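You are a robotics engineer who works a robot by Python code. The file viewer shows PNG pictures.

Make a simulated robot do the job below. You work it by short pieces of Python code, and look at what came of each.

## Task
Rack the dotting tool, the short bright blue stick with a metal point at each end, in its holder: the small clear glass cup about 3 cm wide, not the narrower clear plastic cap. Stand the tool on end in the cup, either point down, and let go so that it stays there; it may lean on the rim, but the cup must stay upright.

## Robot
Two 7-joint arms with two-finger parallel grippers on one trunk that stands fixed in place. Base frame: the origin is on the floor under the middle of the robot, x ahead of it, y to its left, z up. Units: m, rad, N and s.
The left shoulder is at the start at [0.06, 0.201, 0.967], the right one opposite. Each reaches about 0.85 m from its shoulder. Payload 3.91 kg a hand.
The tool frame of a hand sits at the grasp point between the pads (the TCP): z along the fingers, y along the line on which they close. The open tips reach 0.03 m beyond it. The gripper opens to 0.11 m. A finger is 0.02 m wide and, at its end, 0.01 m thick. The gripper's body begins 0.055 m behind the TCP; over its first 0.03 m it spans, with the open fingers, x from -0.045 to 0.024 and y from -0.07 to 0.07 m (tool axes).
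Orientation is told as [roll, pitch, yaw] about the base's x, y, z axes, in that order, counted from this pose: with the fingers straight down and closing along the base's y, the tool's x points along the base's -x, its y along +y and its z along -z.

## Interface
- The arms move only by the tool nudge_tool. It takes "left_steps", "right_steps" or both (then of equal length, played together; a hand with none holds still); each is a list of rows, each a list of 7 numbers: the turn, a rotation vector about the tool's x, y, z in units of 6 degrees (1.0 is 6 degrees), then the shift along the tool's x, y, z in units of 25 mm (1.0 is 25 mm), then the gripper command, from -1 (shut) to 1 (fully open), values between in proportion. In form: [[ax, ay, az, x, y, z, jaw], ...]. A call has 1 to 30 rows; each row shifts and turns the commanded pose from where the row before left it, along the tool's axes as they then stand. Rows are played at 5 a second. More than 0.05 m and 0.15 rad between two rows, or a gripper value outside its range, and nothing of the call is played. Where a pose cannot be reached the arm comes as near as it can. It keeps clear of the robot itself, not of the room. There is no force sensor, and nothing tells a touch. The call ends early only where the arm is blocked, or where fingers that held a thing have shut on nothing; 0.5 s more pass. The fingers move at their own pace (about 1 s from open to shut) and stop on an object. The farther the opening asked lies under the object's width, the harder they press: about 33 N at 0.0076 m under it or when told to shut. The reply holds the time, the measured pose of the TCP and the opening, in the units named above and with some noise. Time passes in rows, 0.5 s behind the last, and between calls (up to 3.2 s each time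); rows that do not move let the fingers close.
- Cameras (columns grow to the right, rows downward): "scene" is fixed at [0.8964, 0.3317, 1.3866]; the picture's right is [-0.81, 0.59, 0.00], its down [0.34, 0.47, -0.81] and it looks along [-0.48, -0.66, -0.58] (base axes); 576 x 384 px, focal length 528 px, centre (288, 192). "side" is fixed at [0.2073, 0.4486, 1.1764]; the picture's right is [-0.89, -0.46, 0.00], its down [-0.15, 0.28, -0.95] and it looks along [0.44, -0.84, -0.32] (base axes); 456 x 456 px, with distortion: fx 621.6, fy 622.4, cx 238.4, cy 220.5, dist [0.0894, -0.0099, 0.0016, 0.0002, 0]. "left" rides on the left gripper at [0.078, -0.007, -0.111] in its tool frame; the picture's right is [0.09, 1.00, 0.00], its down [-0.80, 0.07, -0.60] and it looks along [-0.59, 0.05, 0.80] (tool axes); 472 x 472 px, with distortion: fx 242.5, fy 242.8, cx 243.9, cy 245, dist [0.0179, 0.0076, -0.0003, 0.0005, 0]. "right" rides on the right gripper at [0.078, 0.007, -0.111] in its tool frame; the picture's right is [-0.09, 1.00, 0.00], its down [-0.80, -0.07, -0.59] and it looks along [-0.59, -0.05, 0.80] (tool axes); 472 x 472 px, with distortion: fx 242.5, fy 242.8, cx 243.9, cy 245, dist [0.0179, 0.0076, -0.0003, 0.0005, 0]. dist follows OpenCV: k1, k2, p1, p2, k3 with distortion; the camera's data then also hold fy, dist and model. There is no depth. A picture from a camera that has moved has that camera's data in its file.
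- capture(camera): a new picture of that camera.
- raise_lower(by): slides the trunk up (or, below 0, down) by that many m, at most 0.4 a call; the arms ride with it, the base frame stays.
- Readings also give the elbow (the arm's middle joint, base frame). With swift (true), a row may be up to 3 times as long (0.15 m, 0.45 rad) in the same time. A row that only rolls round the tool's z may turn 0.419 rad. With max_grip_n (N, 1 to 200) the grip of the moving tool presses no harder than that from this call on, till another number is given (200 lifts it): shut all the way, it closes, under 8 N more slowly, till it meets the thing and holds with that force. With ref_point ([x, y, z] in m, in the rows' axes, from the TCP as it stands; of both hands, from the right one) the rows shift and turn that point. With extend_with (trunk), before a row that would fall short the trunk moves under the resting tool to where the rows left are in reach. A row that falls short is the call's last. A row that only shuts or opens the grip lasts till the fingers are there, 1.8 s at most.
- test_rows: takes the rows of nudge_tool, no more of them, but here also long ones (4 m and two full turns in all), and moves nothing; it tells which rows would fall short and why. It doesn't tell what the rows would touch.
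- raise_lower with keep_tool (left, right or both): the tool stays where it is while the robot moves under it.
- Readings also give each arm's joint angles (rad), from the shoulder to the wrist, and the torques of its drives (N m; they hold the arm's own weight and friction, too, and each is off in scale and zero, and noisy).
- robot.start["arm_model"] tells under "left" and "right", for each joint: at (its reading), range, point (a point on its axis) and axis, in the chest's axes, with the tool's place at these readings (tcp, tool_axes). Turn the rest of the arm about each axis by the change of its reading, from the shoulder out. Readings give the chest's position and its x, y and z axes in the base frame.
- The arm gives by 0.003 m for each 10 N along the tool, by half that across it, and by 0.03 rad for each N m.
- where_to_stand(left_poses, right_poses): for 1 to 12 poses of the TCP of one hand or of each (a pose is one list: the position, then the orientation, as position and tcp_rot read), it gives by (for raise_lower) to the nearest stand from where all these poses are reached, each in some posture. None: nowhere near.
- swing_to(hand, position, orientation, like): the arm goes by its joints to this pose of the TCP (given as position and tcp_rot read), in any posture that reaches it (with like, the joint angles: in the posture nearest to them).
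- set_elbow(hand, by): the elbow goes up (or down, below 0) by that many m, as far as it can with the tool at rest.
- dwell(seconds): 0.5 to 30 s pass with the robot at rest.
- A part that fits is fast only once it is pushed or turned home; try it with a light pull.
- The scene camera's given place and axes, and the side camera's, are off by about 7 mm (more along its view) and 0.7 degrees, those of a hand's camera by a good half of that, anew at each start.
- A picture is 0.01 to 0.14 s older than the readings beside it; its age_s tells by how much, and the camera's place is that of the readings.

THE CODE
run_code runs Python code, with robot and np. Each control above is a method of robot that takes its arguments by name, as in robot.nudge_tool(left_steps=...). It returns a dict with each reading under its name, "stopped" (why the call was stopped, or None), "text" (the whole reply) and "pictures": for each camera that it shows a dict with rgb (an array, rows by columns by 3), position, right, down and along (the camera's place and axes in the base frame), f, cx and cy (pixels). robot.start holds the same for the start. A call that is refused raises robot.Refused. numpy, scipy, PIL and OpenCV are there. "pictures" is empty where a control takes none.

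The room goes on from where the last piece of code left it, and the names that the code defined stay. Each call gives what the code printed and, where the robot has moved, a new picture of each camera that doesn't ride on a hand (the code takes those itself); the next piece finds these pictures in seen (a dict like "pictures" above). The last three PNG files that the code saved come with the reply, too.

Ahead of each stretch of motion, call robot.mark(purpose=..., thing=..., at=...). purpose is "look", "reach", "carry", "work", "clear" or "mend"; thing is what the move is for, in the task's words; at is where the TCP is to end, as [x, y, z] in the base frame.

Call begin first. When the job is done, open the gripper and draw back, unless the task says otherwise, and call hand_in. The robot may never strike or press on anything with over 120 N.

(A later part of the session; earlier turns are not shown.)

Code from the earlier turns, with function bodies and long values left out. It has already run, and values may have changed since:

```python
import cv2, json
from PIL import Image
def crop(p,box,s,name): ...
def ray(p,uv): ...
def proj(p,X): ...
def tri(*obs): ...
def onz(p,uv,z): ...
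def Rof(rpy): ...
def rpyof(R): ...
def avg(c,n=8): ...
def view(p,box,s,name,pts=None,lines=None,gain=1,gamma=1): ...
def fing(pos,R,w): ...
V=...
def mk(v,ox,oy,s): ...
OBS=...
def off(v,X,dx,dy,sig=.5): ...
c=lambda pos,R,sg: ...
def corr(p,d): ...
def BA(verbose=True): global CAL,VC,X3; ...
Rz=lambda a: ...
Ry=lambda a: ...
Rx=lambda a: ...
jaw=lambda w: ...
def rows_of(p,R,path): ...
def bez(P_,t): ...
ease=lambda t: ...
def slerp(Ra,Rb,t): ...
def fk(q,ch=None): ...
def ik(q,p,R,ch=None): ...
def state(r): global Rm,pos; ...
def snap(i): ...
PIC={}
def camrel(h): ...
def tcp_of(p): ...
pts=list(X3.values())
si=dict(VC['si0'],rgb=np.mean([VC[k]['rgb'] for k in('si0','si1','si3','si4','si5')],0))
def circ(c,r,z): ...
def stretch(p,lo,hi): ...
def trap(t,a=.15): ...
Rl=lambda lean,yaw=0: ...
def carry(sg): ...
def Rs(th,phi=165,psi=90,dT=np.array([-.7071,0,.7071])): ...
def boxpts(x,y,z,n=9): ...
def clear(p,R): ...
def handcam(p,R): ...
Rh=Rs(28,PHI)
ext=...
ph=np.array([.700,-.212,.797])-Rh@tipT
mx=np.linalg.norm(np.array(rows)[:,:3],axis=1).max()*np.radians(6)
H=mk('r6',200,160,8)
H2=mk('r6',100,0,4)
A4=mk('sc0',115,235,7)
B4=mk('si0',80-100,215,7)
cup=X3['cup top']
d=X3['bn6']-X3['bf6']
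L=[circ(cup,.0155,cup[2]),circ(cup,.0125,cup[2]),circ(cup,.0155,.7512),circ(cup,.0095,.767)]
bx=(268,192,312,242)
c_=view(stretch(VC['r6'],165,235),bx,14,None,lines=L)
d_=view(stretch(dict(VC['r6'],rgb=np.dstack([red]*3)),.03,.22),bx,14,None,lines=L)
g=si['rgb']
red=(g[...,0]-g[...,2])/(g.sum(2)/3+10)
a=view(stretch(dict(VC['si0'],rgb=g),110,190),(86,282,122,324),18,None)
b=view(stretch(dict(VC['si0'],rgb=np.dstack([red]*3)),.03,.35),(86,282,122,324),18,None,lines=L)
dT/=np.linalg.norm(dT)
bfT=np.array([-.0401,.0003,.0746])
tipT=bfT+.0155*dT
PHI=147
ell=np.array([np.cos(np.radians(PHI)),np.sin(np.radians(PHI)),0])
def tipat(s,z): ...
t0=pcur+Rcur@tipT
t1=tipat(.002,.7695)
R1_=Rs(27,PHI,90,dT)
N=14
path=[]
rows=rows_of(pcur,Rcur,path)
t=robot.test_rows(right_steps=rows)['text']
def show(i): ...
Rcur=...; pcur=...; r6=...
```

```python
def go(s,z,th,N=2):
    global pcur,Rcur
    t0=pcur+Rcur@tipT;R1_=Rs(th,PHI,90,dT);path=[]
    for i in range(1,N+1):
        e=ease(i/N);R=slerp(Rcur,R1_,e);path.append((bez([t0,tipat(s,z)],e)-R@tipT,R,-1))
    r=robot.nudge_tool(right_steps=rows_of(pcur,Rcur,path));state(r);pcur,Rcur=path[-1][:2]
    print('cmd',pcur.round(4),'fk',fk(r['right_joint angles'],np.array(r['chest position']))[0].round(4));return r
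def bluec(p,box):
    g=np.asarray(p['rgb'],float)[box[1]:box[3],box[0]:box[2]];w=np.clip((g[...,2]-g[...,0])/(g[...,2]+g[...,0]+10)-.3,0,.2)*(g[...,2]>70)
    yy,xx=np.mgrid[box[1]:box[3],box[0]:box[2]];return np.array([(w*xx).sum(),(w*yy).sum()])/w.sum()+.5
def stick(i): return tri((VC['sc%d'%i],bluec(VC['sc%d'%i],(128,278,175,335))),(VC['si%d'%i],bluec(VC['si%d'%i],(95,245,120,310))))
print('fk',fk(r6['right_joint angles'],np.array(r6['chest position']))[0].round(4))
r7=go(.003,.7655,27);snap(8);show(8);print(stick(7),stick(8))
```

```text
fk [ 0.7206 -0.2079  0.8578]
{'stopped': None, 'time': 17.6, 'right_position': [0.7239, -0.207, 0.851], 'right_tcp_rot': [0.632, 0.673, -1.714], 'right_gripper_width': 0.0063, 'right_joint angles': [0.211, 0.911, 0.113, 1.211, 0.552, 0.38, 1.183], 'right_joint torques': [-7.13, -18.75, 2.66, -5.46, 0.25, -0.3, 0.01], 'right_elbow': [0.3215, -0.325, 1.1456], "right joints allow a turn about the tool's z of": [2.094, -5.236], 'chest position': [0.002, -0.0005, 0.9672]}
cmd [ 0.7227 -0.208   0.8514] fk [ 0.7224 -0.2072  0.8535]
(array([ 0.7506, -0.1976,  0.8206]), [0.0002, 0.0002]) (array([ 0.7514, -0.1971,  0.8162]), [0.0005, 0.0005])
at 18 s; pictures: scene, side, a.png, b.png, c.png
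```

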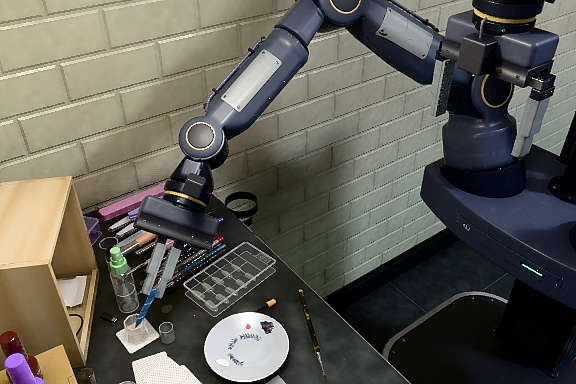

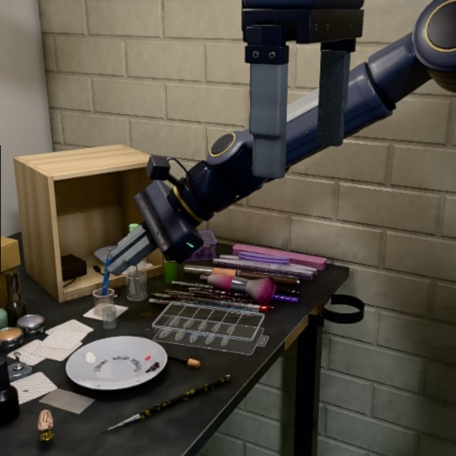

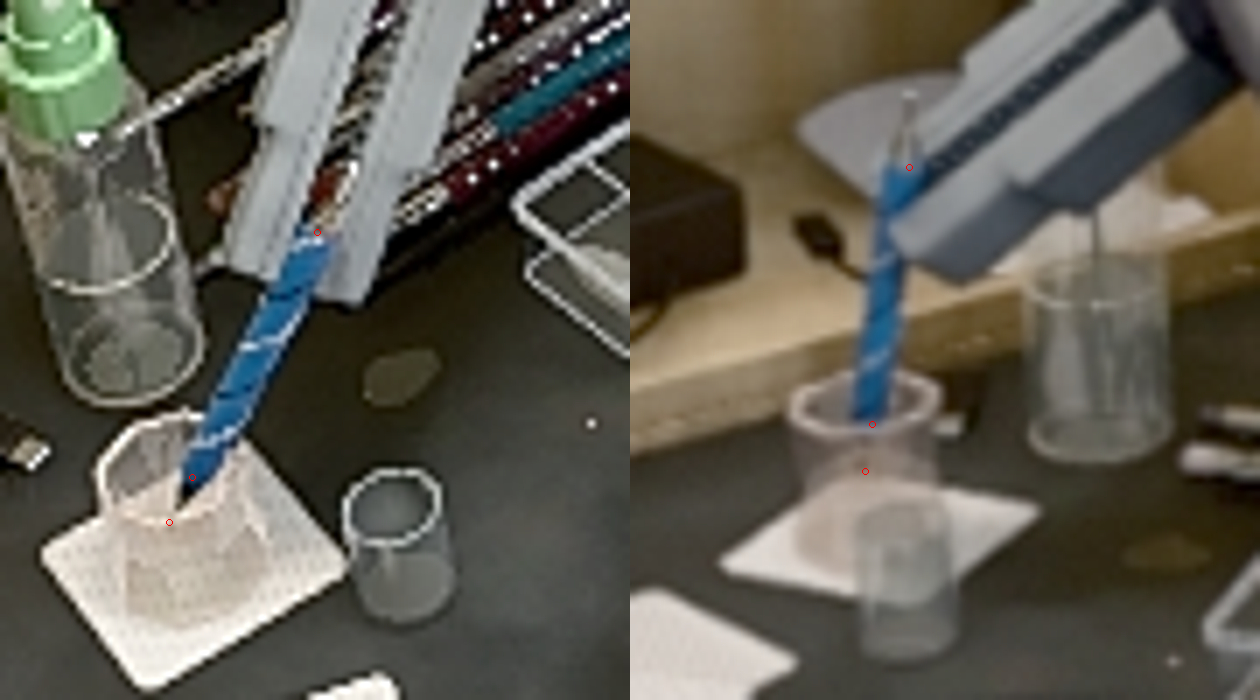

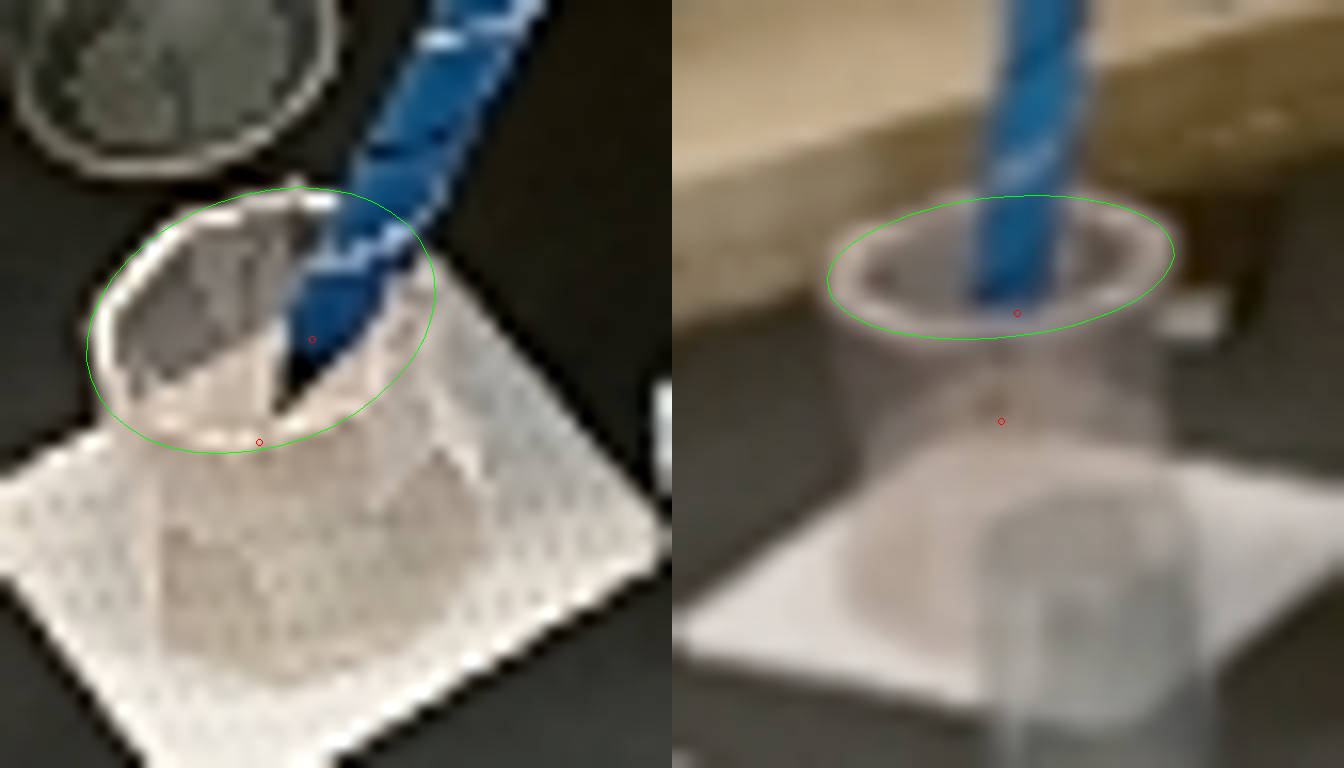

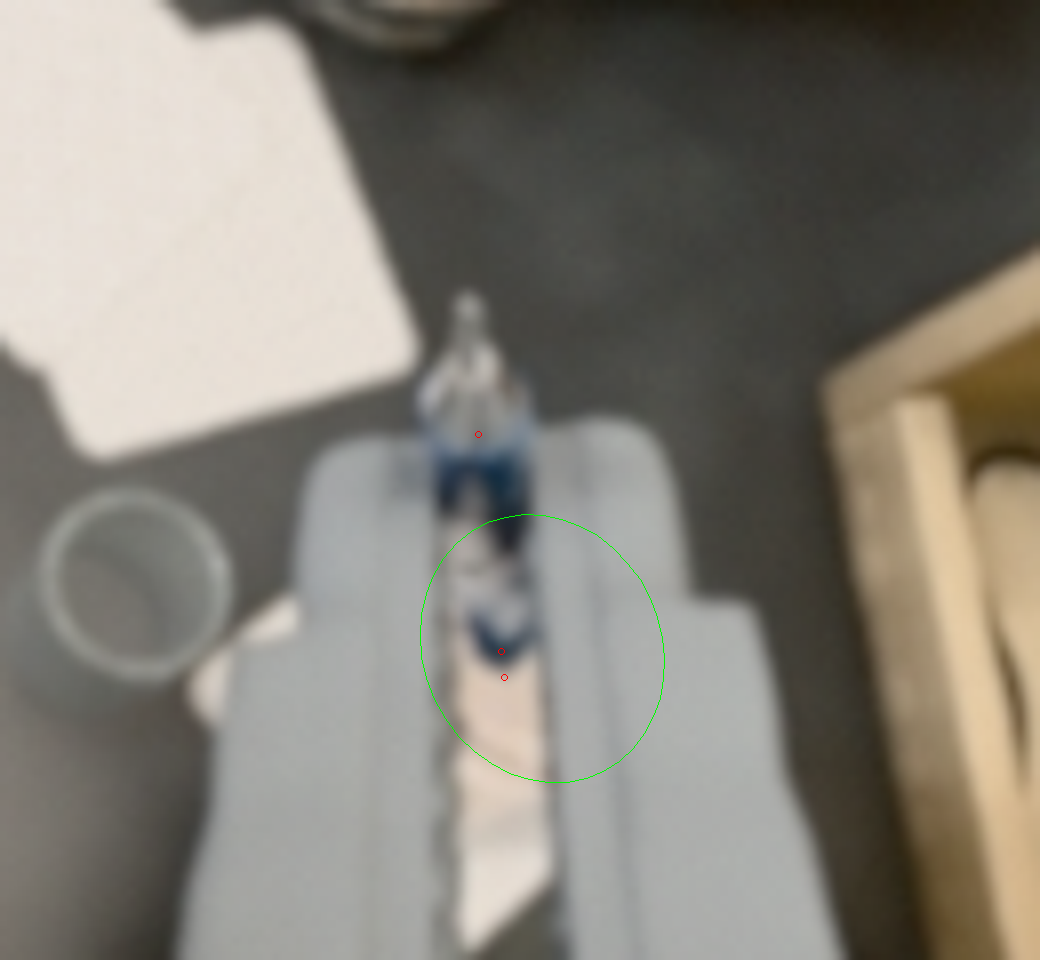

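```python
r8=go(.0047,.762,27);snap(9);show(9);print(stick(8),stick(9))
```

```text
{'stopped': None, 'time': 18.5, 'right_position': [0.7243, -0.2093, 0.8496], 'right_tcp_rot': [0.634, 0.673, -1.715], 'right_gripper_width': 0.0063, 'right_joint angles': [0.218, 0.916, 0.12, 1.208, 0.553, 0.377, 1.175], 'right_joint torques': [-5.63, -16.71, 2.48, -4.17, 0.22, -0.37, -0.04], 'right_elbow': [0.3235, -0.3251, 1.1418], "right joints allow a turn about the tool's z of": [2.094, -5.236], 'chest position': [0.0017, -0.0004, 0.9672]}
cmd [ 0.7241 -0.209   0.8479] fk [ 0.723  -0.2082  0.8517]
(array([ 0.7514, -0.1971,  0.8162]), [0.0005, 0.0005]) (array([ 0.7527, -0.198 ,  0.8149]), [0.0004, 0.0004])
at 18 s; pictures: scene, side, a.png, b.png, c.png
```

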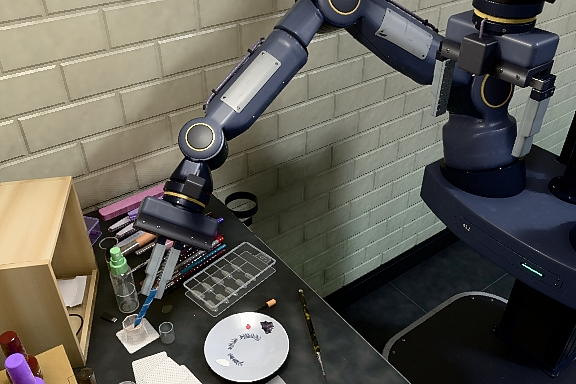

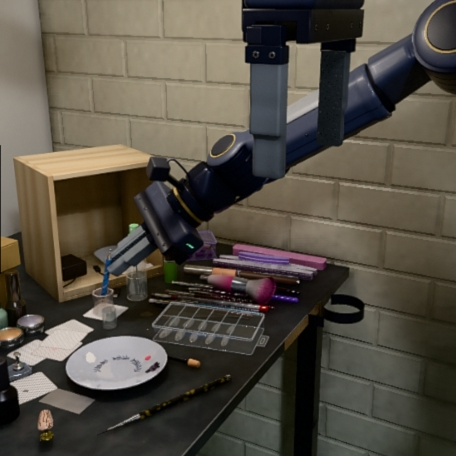

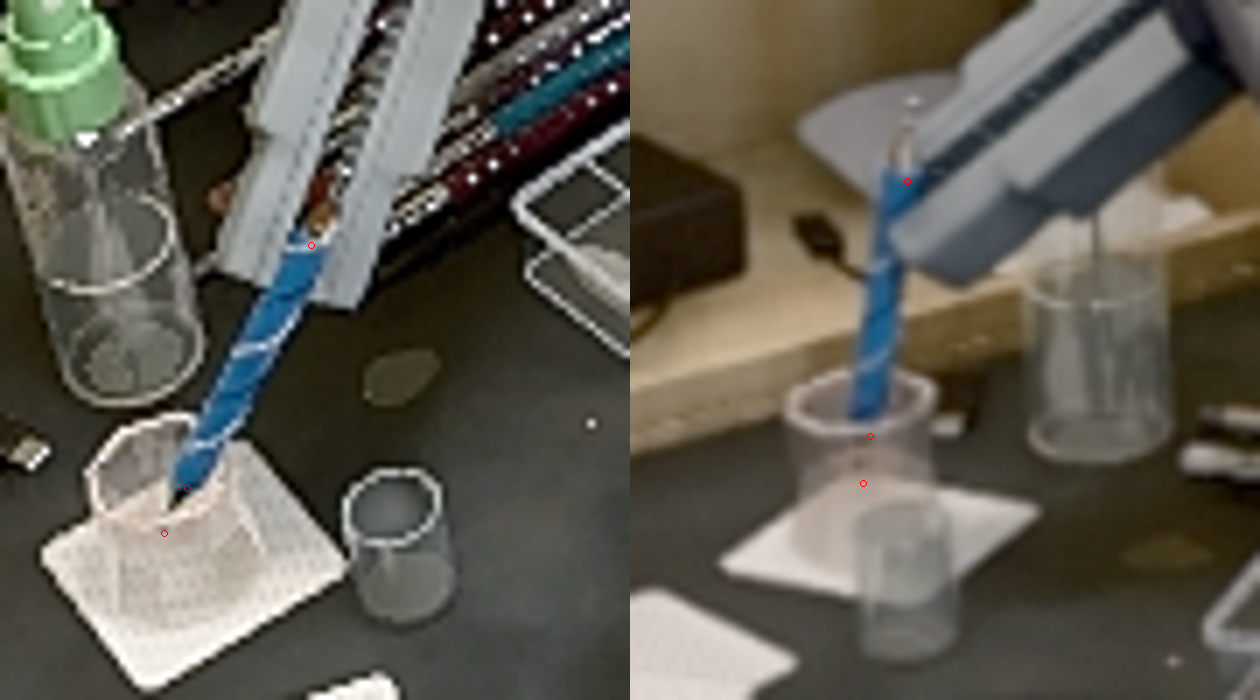

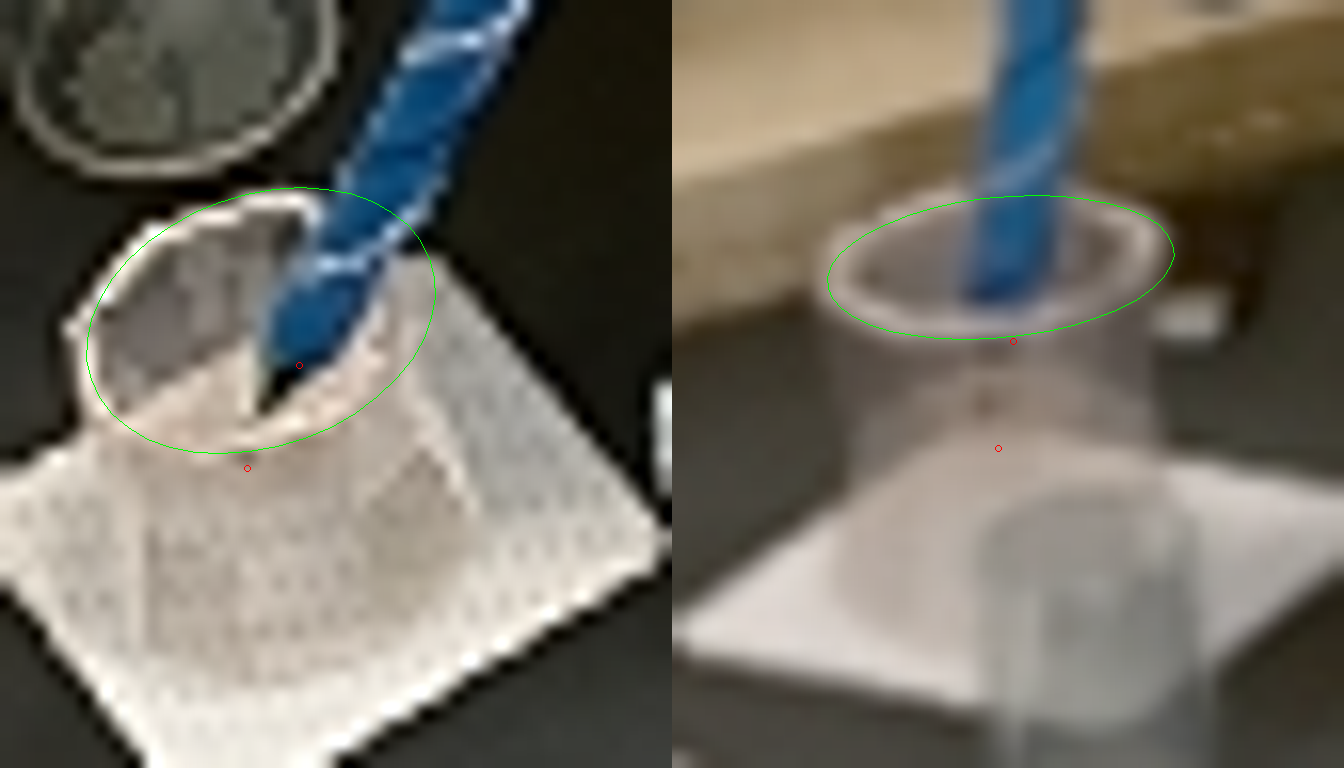

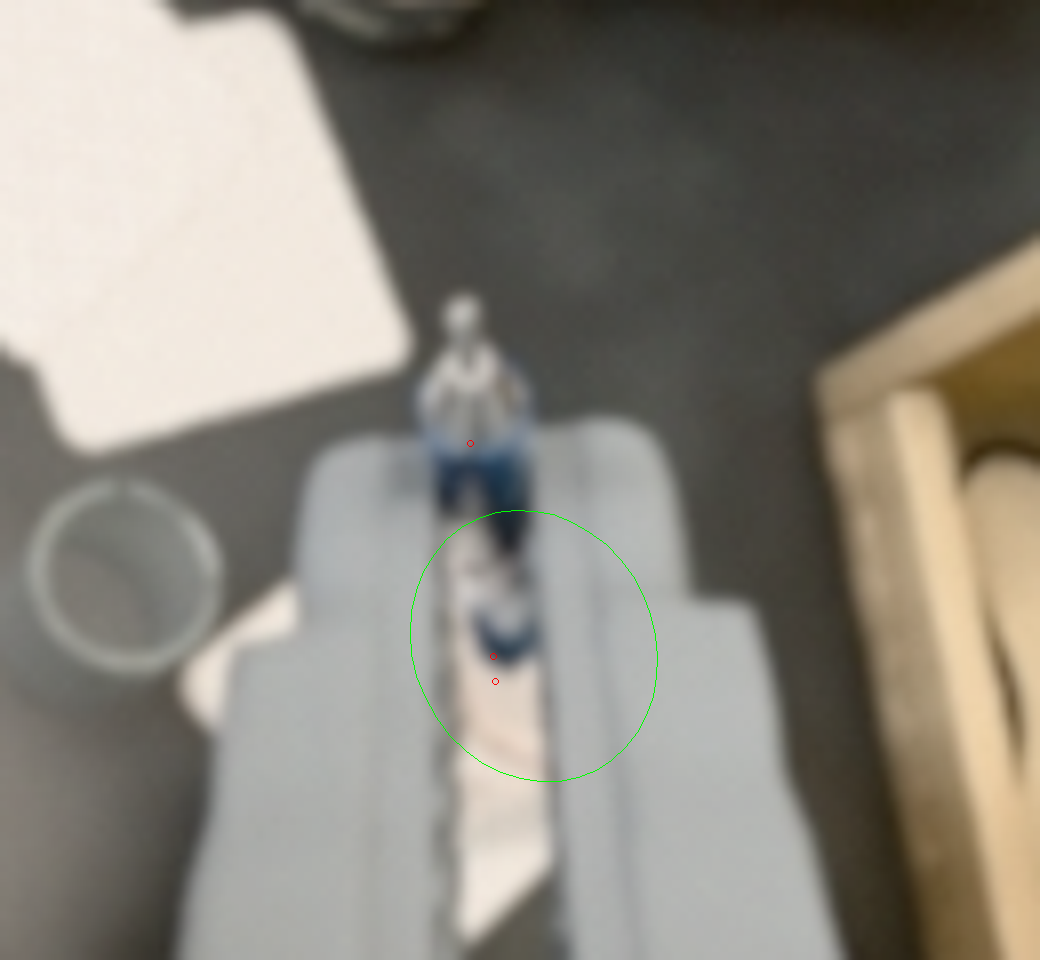

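```python
def octa(c,r,z): t=np.radians(12+45*np.arange(9));return np.c_[c[0]+r*np.cos(t),c[1]+r*np.sin(t),np.full(9,z)]
cup0=X3['cup top'].copy()
c2=tri((VC['sc9'],proj(VC['sc9'],cup0)[0]+[-21/16,1/16]),(VC['si9'],proj(VC['si9'],cup0)[0]+[-8/16,-2/16]));print(c2,c2[0]-cup0)
def pair(i,c):
    L=[octa(c,.0143,cup0[2]),octa(c,.016,.7512)]
    return np.hstack([view(VC['sc%d'%i],(118,308,160,348),14,None,lines=L),view(VC['si%d'%i],(83,280,125,320),14,None,gamma=.7,lines=L)])
Image.fromarray(np.vstack([pair(8,cup0),pair(9,c2[0])])).save('a.png')
```

```text
(array([ 0.7721, -0.212 ,  0.782 ]), [0.0002, 0.0002]) [ 0.00164705 -0.0010792  -0.00041324]
at 18 s; pictures: a.png
```

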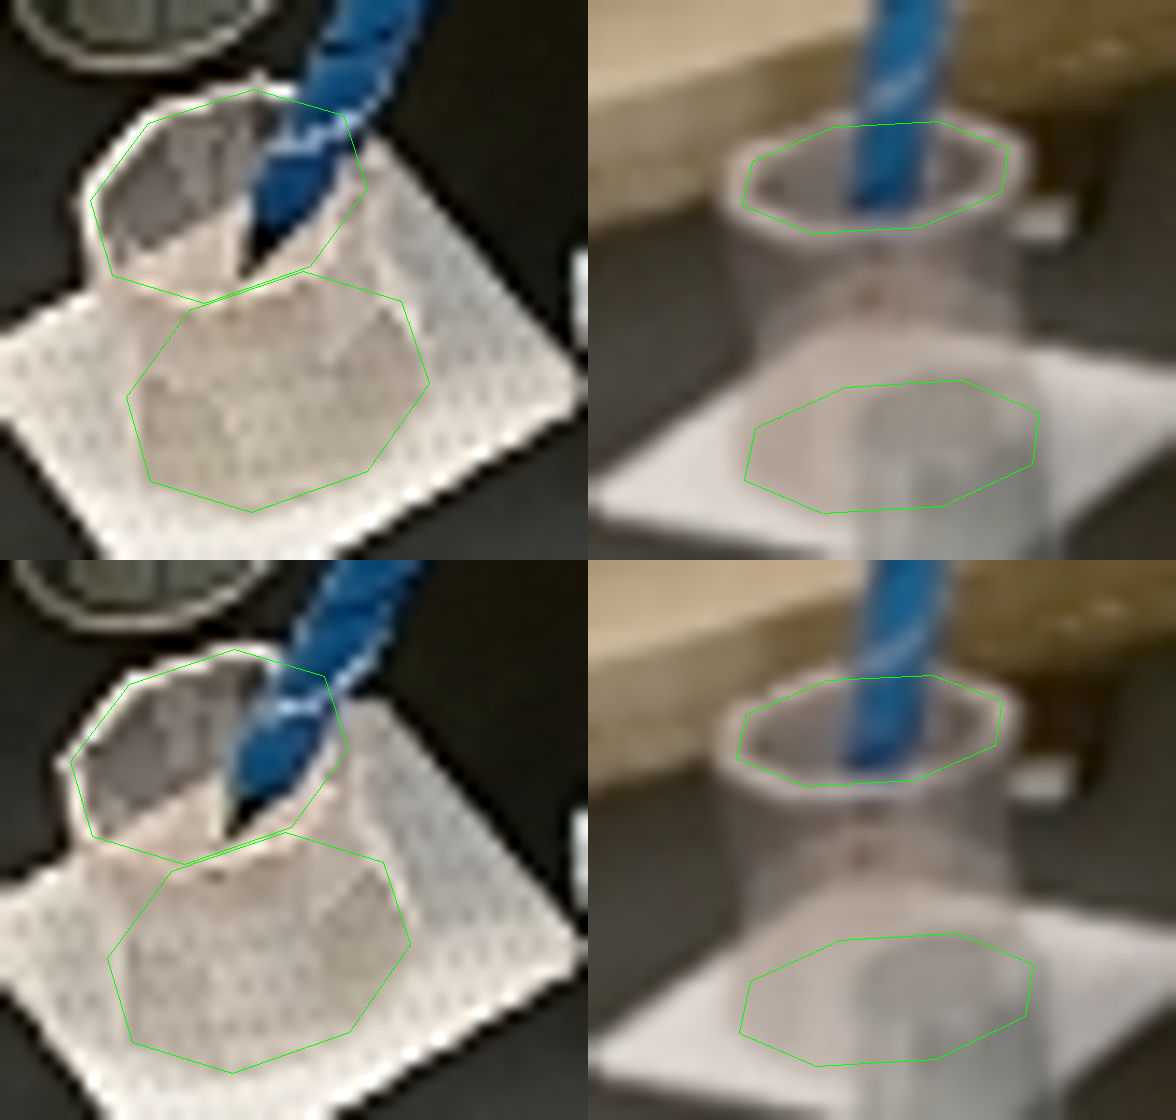

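```python
cup=np.array([.7722,-.2122,cup0[2]])
t0=pcur+Rcur@tipT;t1=tipat(.0052,.7655);R1_=Rs(36,PHI,90,dT);path=[];N=7
for i in range(1,N+1):
    e=ease(i/N);R=slerp(Rcur,R1_,e);t=bez([t0,t1],e);t[2]=[.7645,.766,.7662,.7662,.766,.7657,.7655][i-1];path.append((t-R@tipT,R,-1))
print(clear(*path[-1][:2]))
robot.mark(purpose='carry',thing='dotting tool',at=[float(x) for x in path[-1][0]])
r9=robot.nudge_tool(right_steps=rows_of(pcur,Rcur,path));state(r9);pcur,Rcur=path[-1][:2]
print('cmd',pcur.round(4),rpyof(Rcur),'fk',fk(r9['right_joint angles'],np.array(r9['chest position']))[0].round(4))
snap(10);show(10);print(stick(10))
```

```text
{'spray': np.float64(0.037), 'zmin': np.float64(0.8), 'wood': np.float64(0.076)}
{'stopped': None, 'time': 20.3, 'right_position': [0.7155, -0.2035, 0.8424], 'right_tcp_rot': [0.797, 0.599, -1.617], 'right_gripper_width': 0.0063, 'right_joint angles': [0.323, 0.909, 0.304, 1.342, 0.545, 0.141, 0.976], 'right_joint torques': [-7.35, -18.58, 3.65, -4.66, 0.16, -0.23, 0.03], 'right_elbow': [0.3101, -0.3526, 1.1291], "right joints allow a turn about the tool's z of": [2.618, -5.411], 'chest position': [0.0019, -0.0005, 0.9672]}
cmd [ 0.7155 -0.2035  0.8434] [ 0.79951184  0.59394462 -1.61428019] fk [ 0.7149 -0.2039  0.8457]
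(array([ 0.7487, -0.1954,  0.8118]), [0.0007, 0.0007])
at 20 s; pictures: scene, side, a.png, b.png, c.png
```

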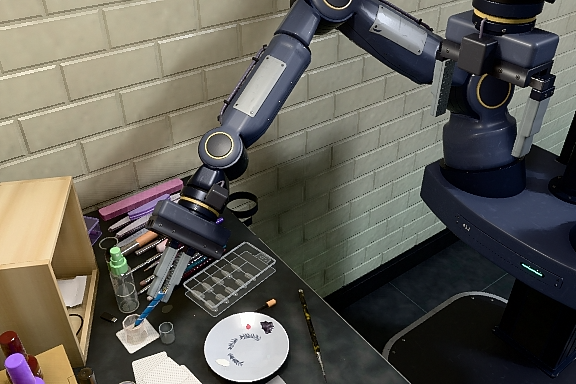

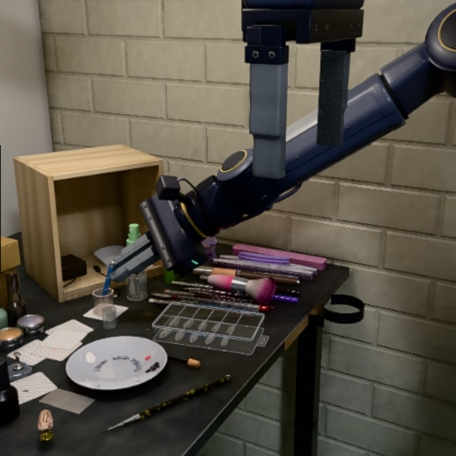

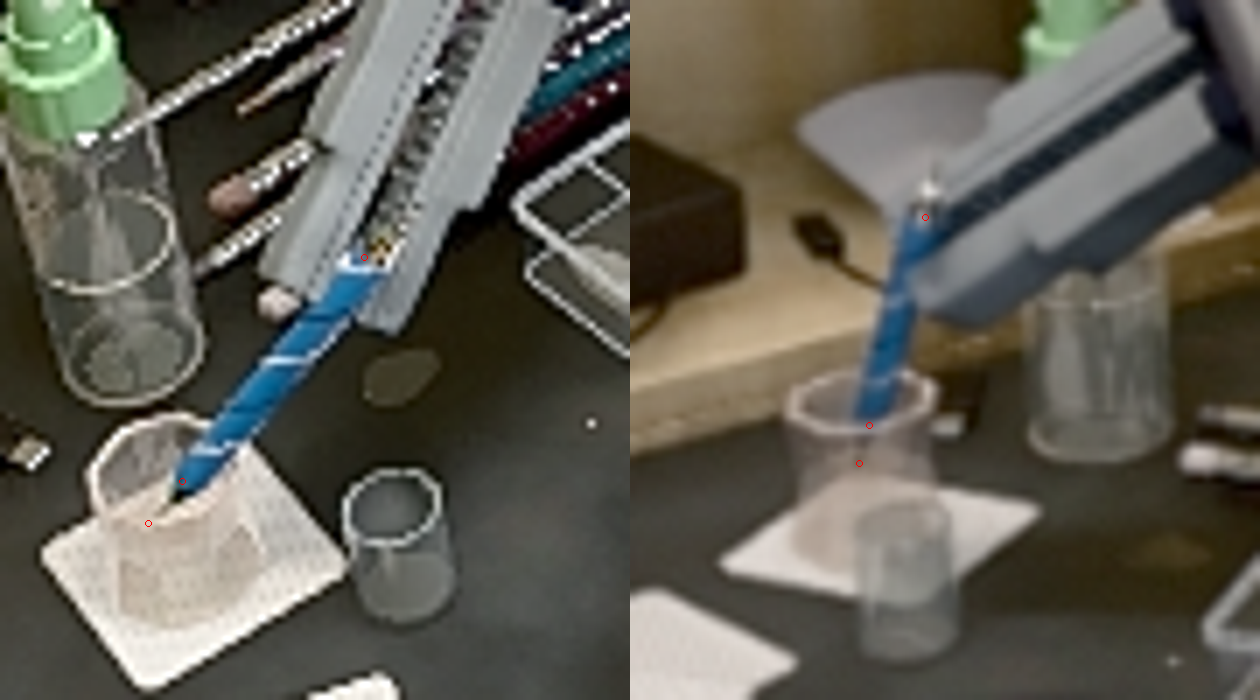

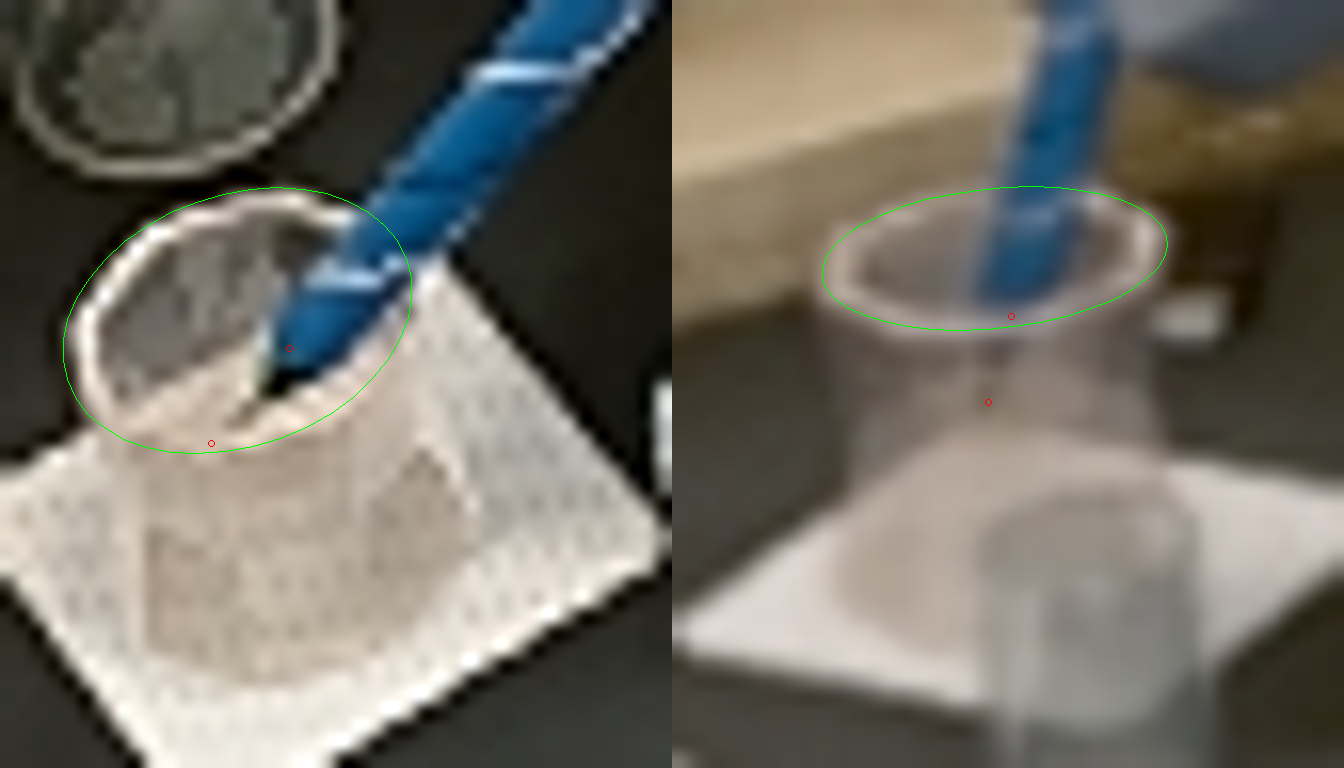

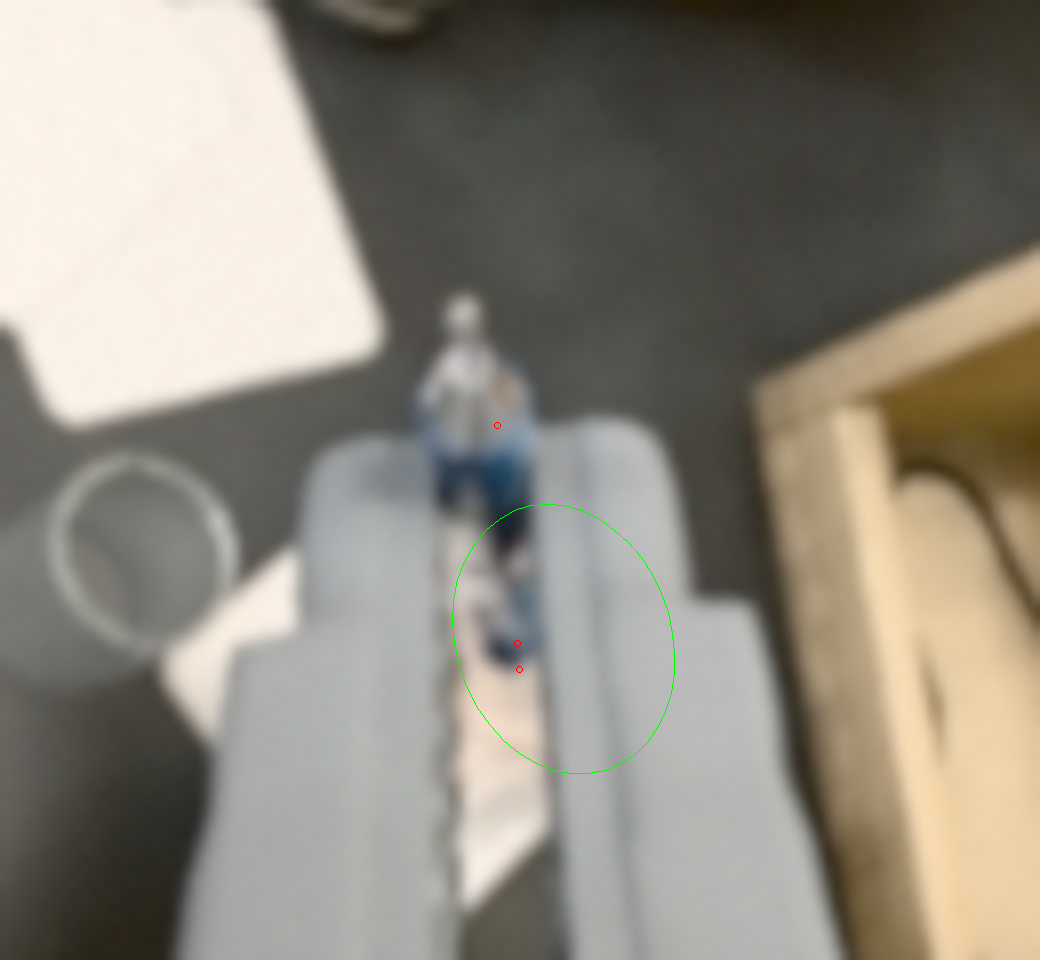

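```python
pend=pcur-.085*Rcur[:,2]+[-.01,0,.025]
robot.mark(purpose='clear',thing='dotting tool',at=[float(x) for x in pend])
r10=robot.nudge_tool(right_steps=[[0,0,0,0,0,0,jaw(w)] for w in(.0135,.018,.023,.029,.038)]);state(r10)
snap(11);show(11);print(stick(11))
```

```text
{'stopped': None, 'time': 21.6, 'right_position': [0.716, -0.2033, 0.8424], 'right_tcp_rot': [0.797, 0.598, -1.617], 'right_gripper_width': 0.0382, 'right_joint angles': [0.321, 0.911, 0.302, 1.34, 0.545, 0.141, 0.976], 'right_joint torques': [-7.16, -18.26, 3.77, -4.86, 0.15, -0.23, 0.01], 'right_elbow': [0.3101, -0.3526, 1.1291], "right joints allow a turn about the tool's z of": [2.618, -5.411], 'chest position': [0.0019, -0.0005, 0.9672]}
(array([ 0.7469, -0.1945,  0.8127]), [0.0038, 0.0038])
at 22 s; pictures: scene, side, a.png, b.png, c.png
```

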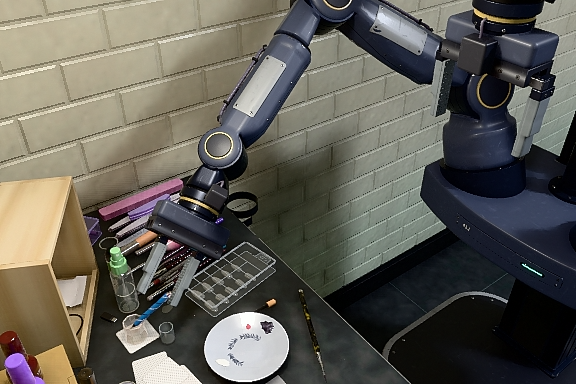

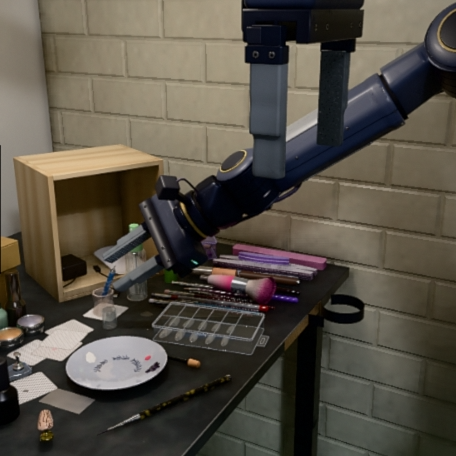

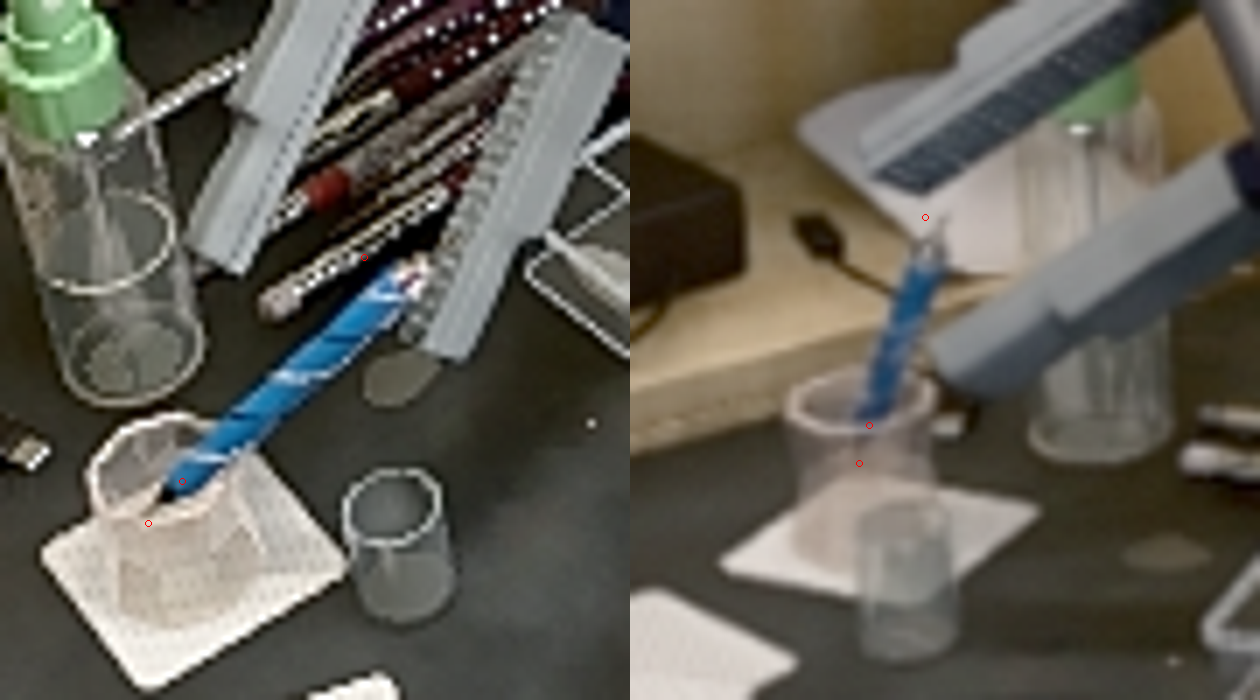

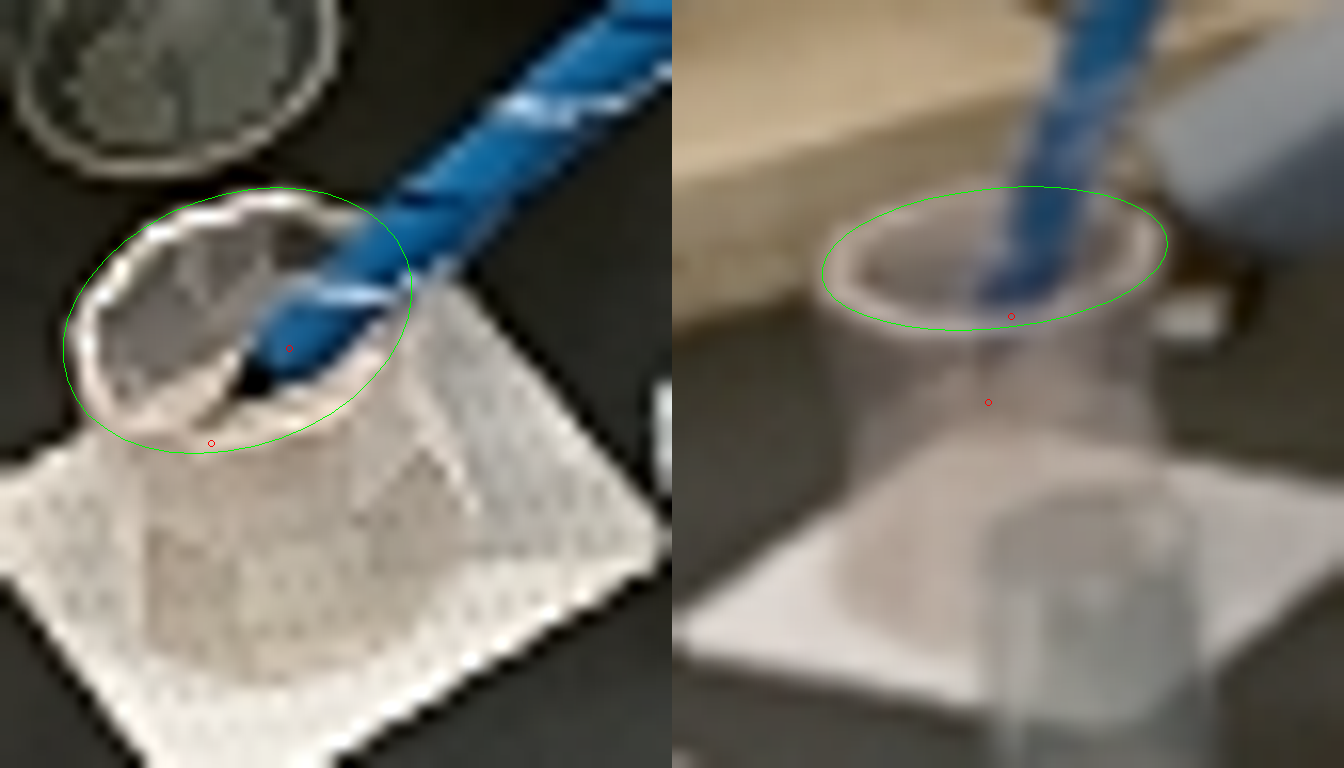

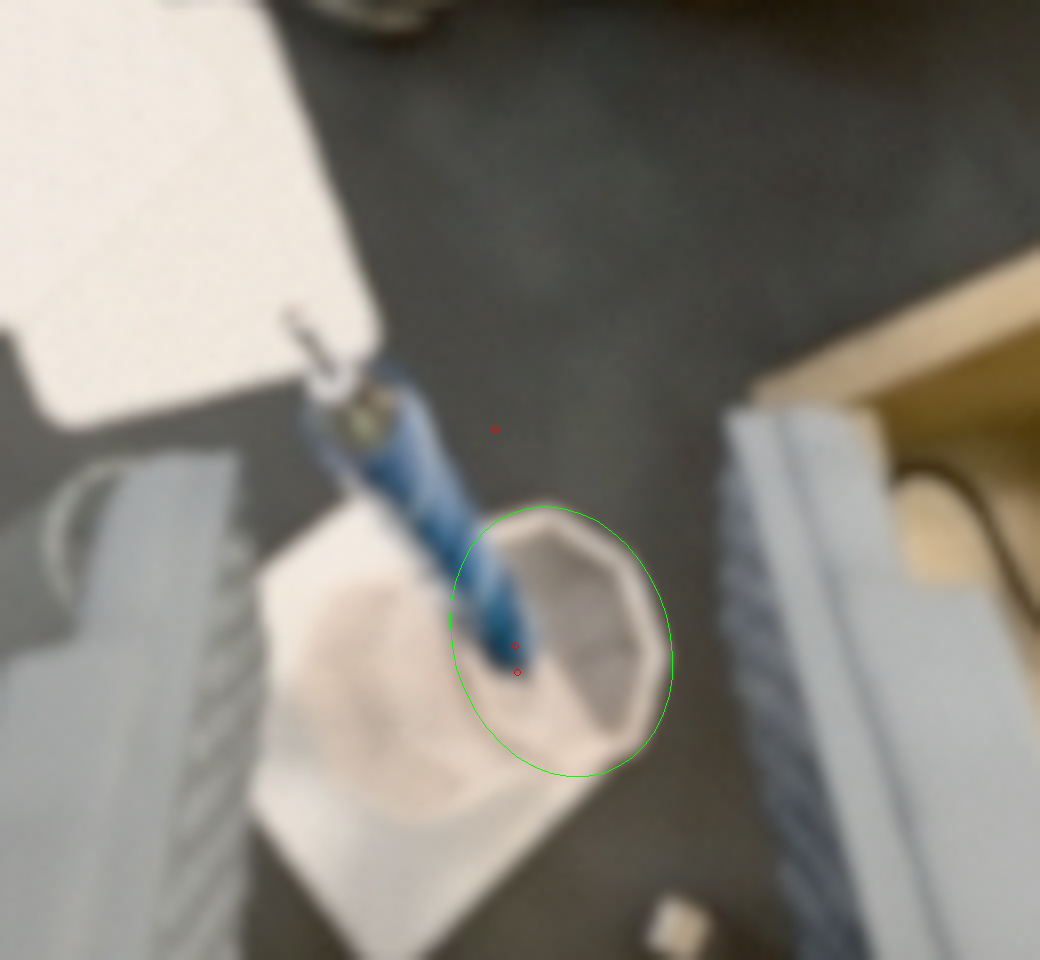

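```python
r11=robot.dwell(seconds=1.5)
snap(12);print(stick(11),stick(12))
for i in(11,12): print(bluec(VC['sc%d'%i],(128,278,175,335)),bluec(VC['si%d'%i],(95,245,120,310)))
Image.fromarray(np.hstack([view(VC['r%d'%i],(210,175,290,260),8,None,gamma=.8) for i in(11,12)])).save('a.png')
```

```text
(array([ 0.7469, -0.1945,  0.8127]), [0.0038, 0.0038]) (array([ 0.7468, -0.1945,  0.8127]), [0.0038, 0.0038])
[151.26726648 309.99932496] [109.79875505 278.69584649]
[151.32485625 309.97000711] [109.88136554 278.66986813]
at 23 s; pictures: scene, side, a.png
```

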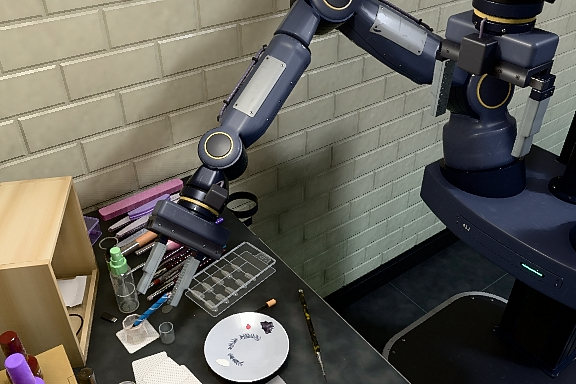

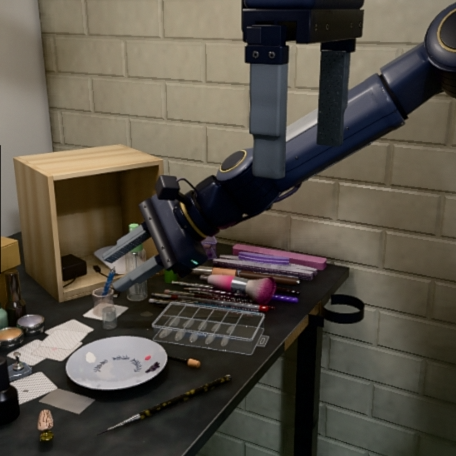

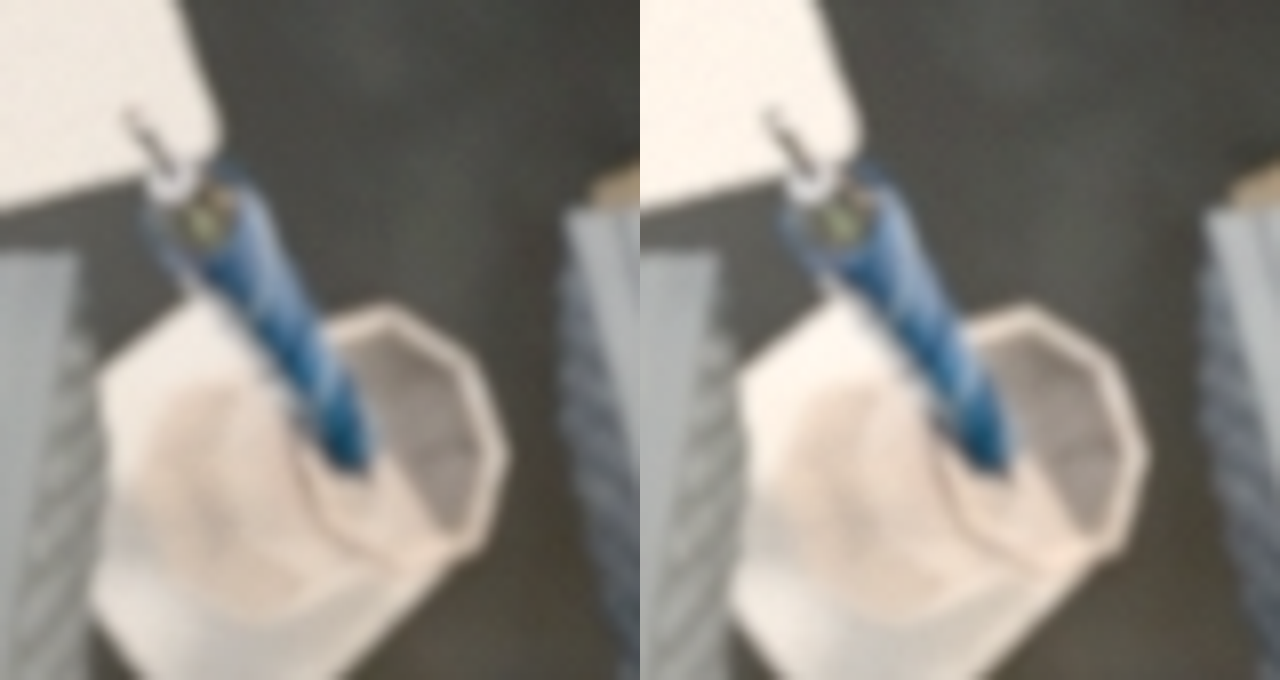

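```python
h=-Rcur[:,2];pend=pcur+.13*h+[0,0,.035];N=10;path=[]
for i in range(1,N+1):
    e=ease(i/N);w=.038 if i<5 else min(.11,.038+.016*(i-4));p=bez([pcur,pcur+.08*h,pend],e);path.append((p,Rcur,jaw(w)))
    X=np.vstack([boxpts((-.011,.011),(sg*w/2,sg*(w/2+.015)),(-.055,.03)) for sg in(1,-1)])@Rcur.T+p
    print(round(w,3),np.hypot(np.maximum(np.hypot(X[:,0]-.7585,X[:,1]+.275)-.012,0),np.maximum(X[:,2]-.872,0)).min().round(3),X[:,2].min().round(3),end=' | ')
rows=rows_of(pcur,Rcur,path);t=robot.test_rows(right_steps=rows)['text'];print(t)
if t=='every row is in reach':
    robot.mark(purpose='clear',thing='dotting tool',at=[float(x) for x in pend])
    r12=robot.nudge_tool(right_steps=rows);state(r12);pcur=pend
    snap(13)
    for i in(12,13): print(bluec(VC['sc%d'%i],(128,290,175,335)),bluec(VC['si%d'%i],(95,245,120,310)))
    Image.fromarray(np.vstack([view(VC[k],(70,225,340,384),4,None) for k in('sc0','sc13')])).save('a.png')
    Image.fromarray(np.hstack([view(VC['sc13'],(110,265,200,355),7,None,gamma=.8),view(VC['si13'],(70,245,160,335),7,None,gamma=.7)])).save('b.png')
    view(VC['r13'],(180,160,340,290),7,'c.png',gamma=.8)
```

```text
0.038 0.04 0.802 | 0.038 0.04 0.809 | 0.038 0.04 0.82 | 0.038 0.042 0.834 | 0.054 0.049 0.846 | 0.07 0.065 0.858 | 0.086 0.083 0.87 | 0.102 0.099 0.879 | 0.11 0.109 0.885 | 0.11 0.113 0.888 | every row is in reach
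{'stopped': None, 'time': 25.5, 'right_position': [0.6194, -0.2495, 0.9542], 'right_tcp_rot': [0.798, 0.598, -1.621], 'right_gripper_width': 0.1099, 'right_joint angles': [0.421, 0.471, 0.314, 1.667, 0.578, 0.265, 1.023], 'right_joint torques': [-5.06, -14.33, 3.13, -5.48, 0.13, -0.28, 0.0], 'right_elbow': [0.2019, -0.3638, 1.2311], "right joints allow a turn about the tool's z of": [2.443, -5.411], 'chest position': [0.0016, -0.0006, 0.9672]}
[151.32485625 309.97000711] [109.88136554 278.66986813]
[151.13576987 310.25176843] [110.2877427  278.26611488]
at 26 s; pictures: scene, side, a.png, b.png, c.png
```

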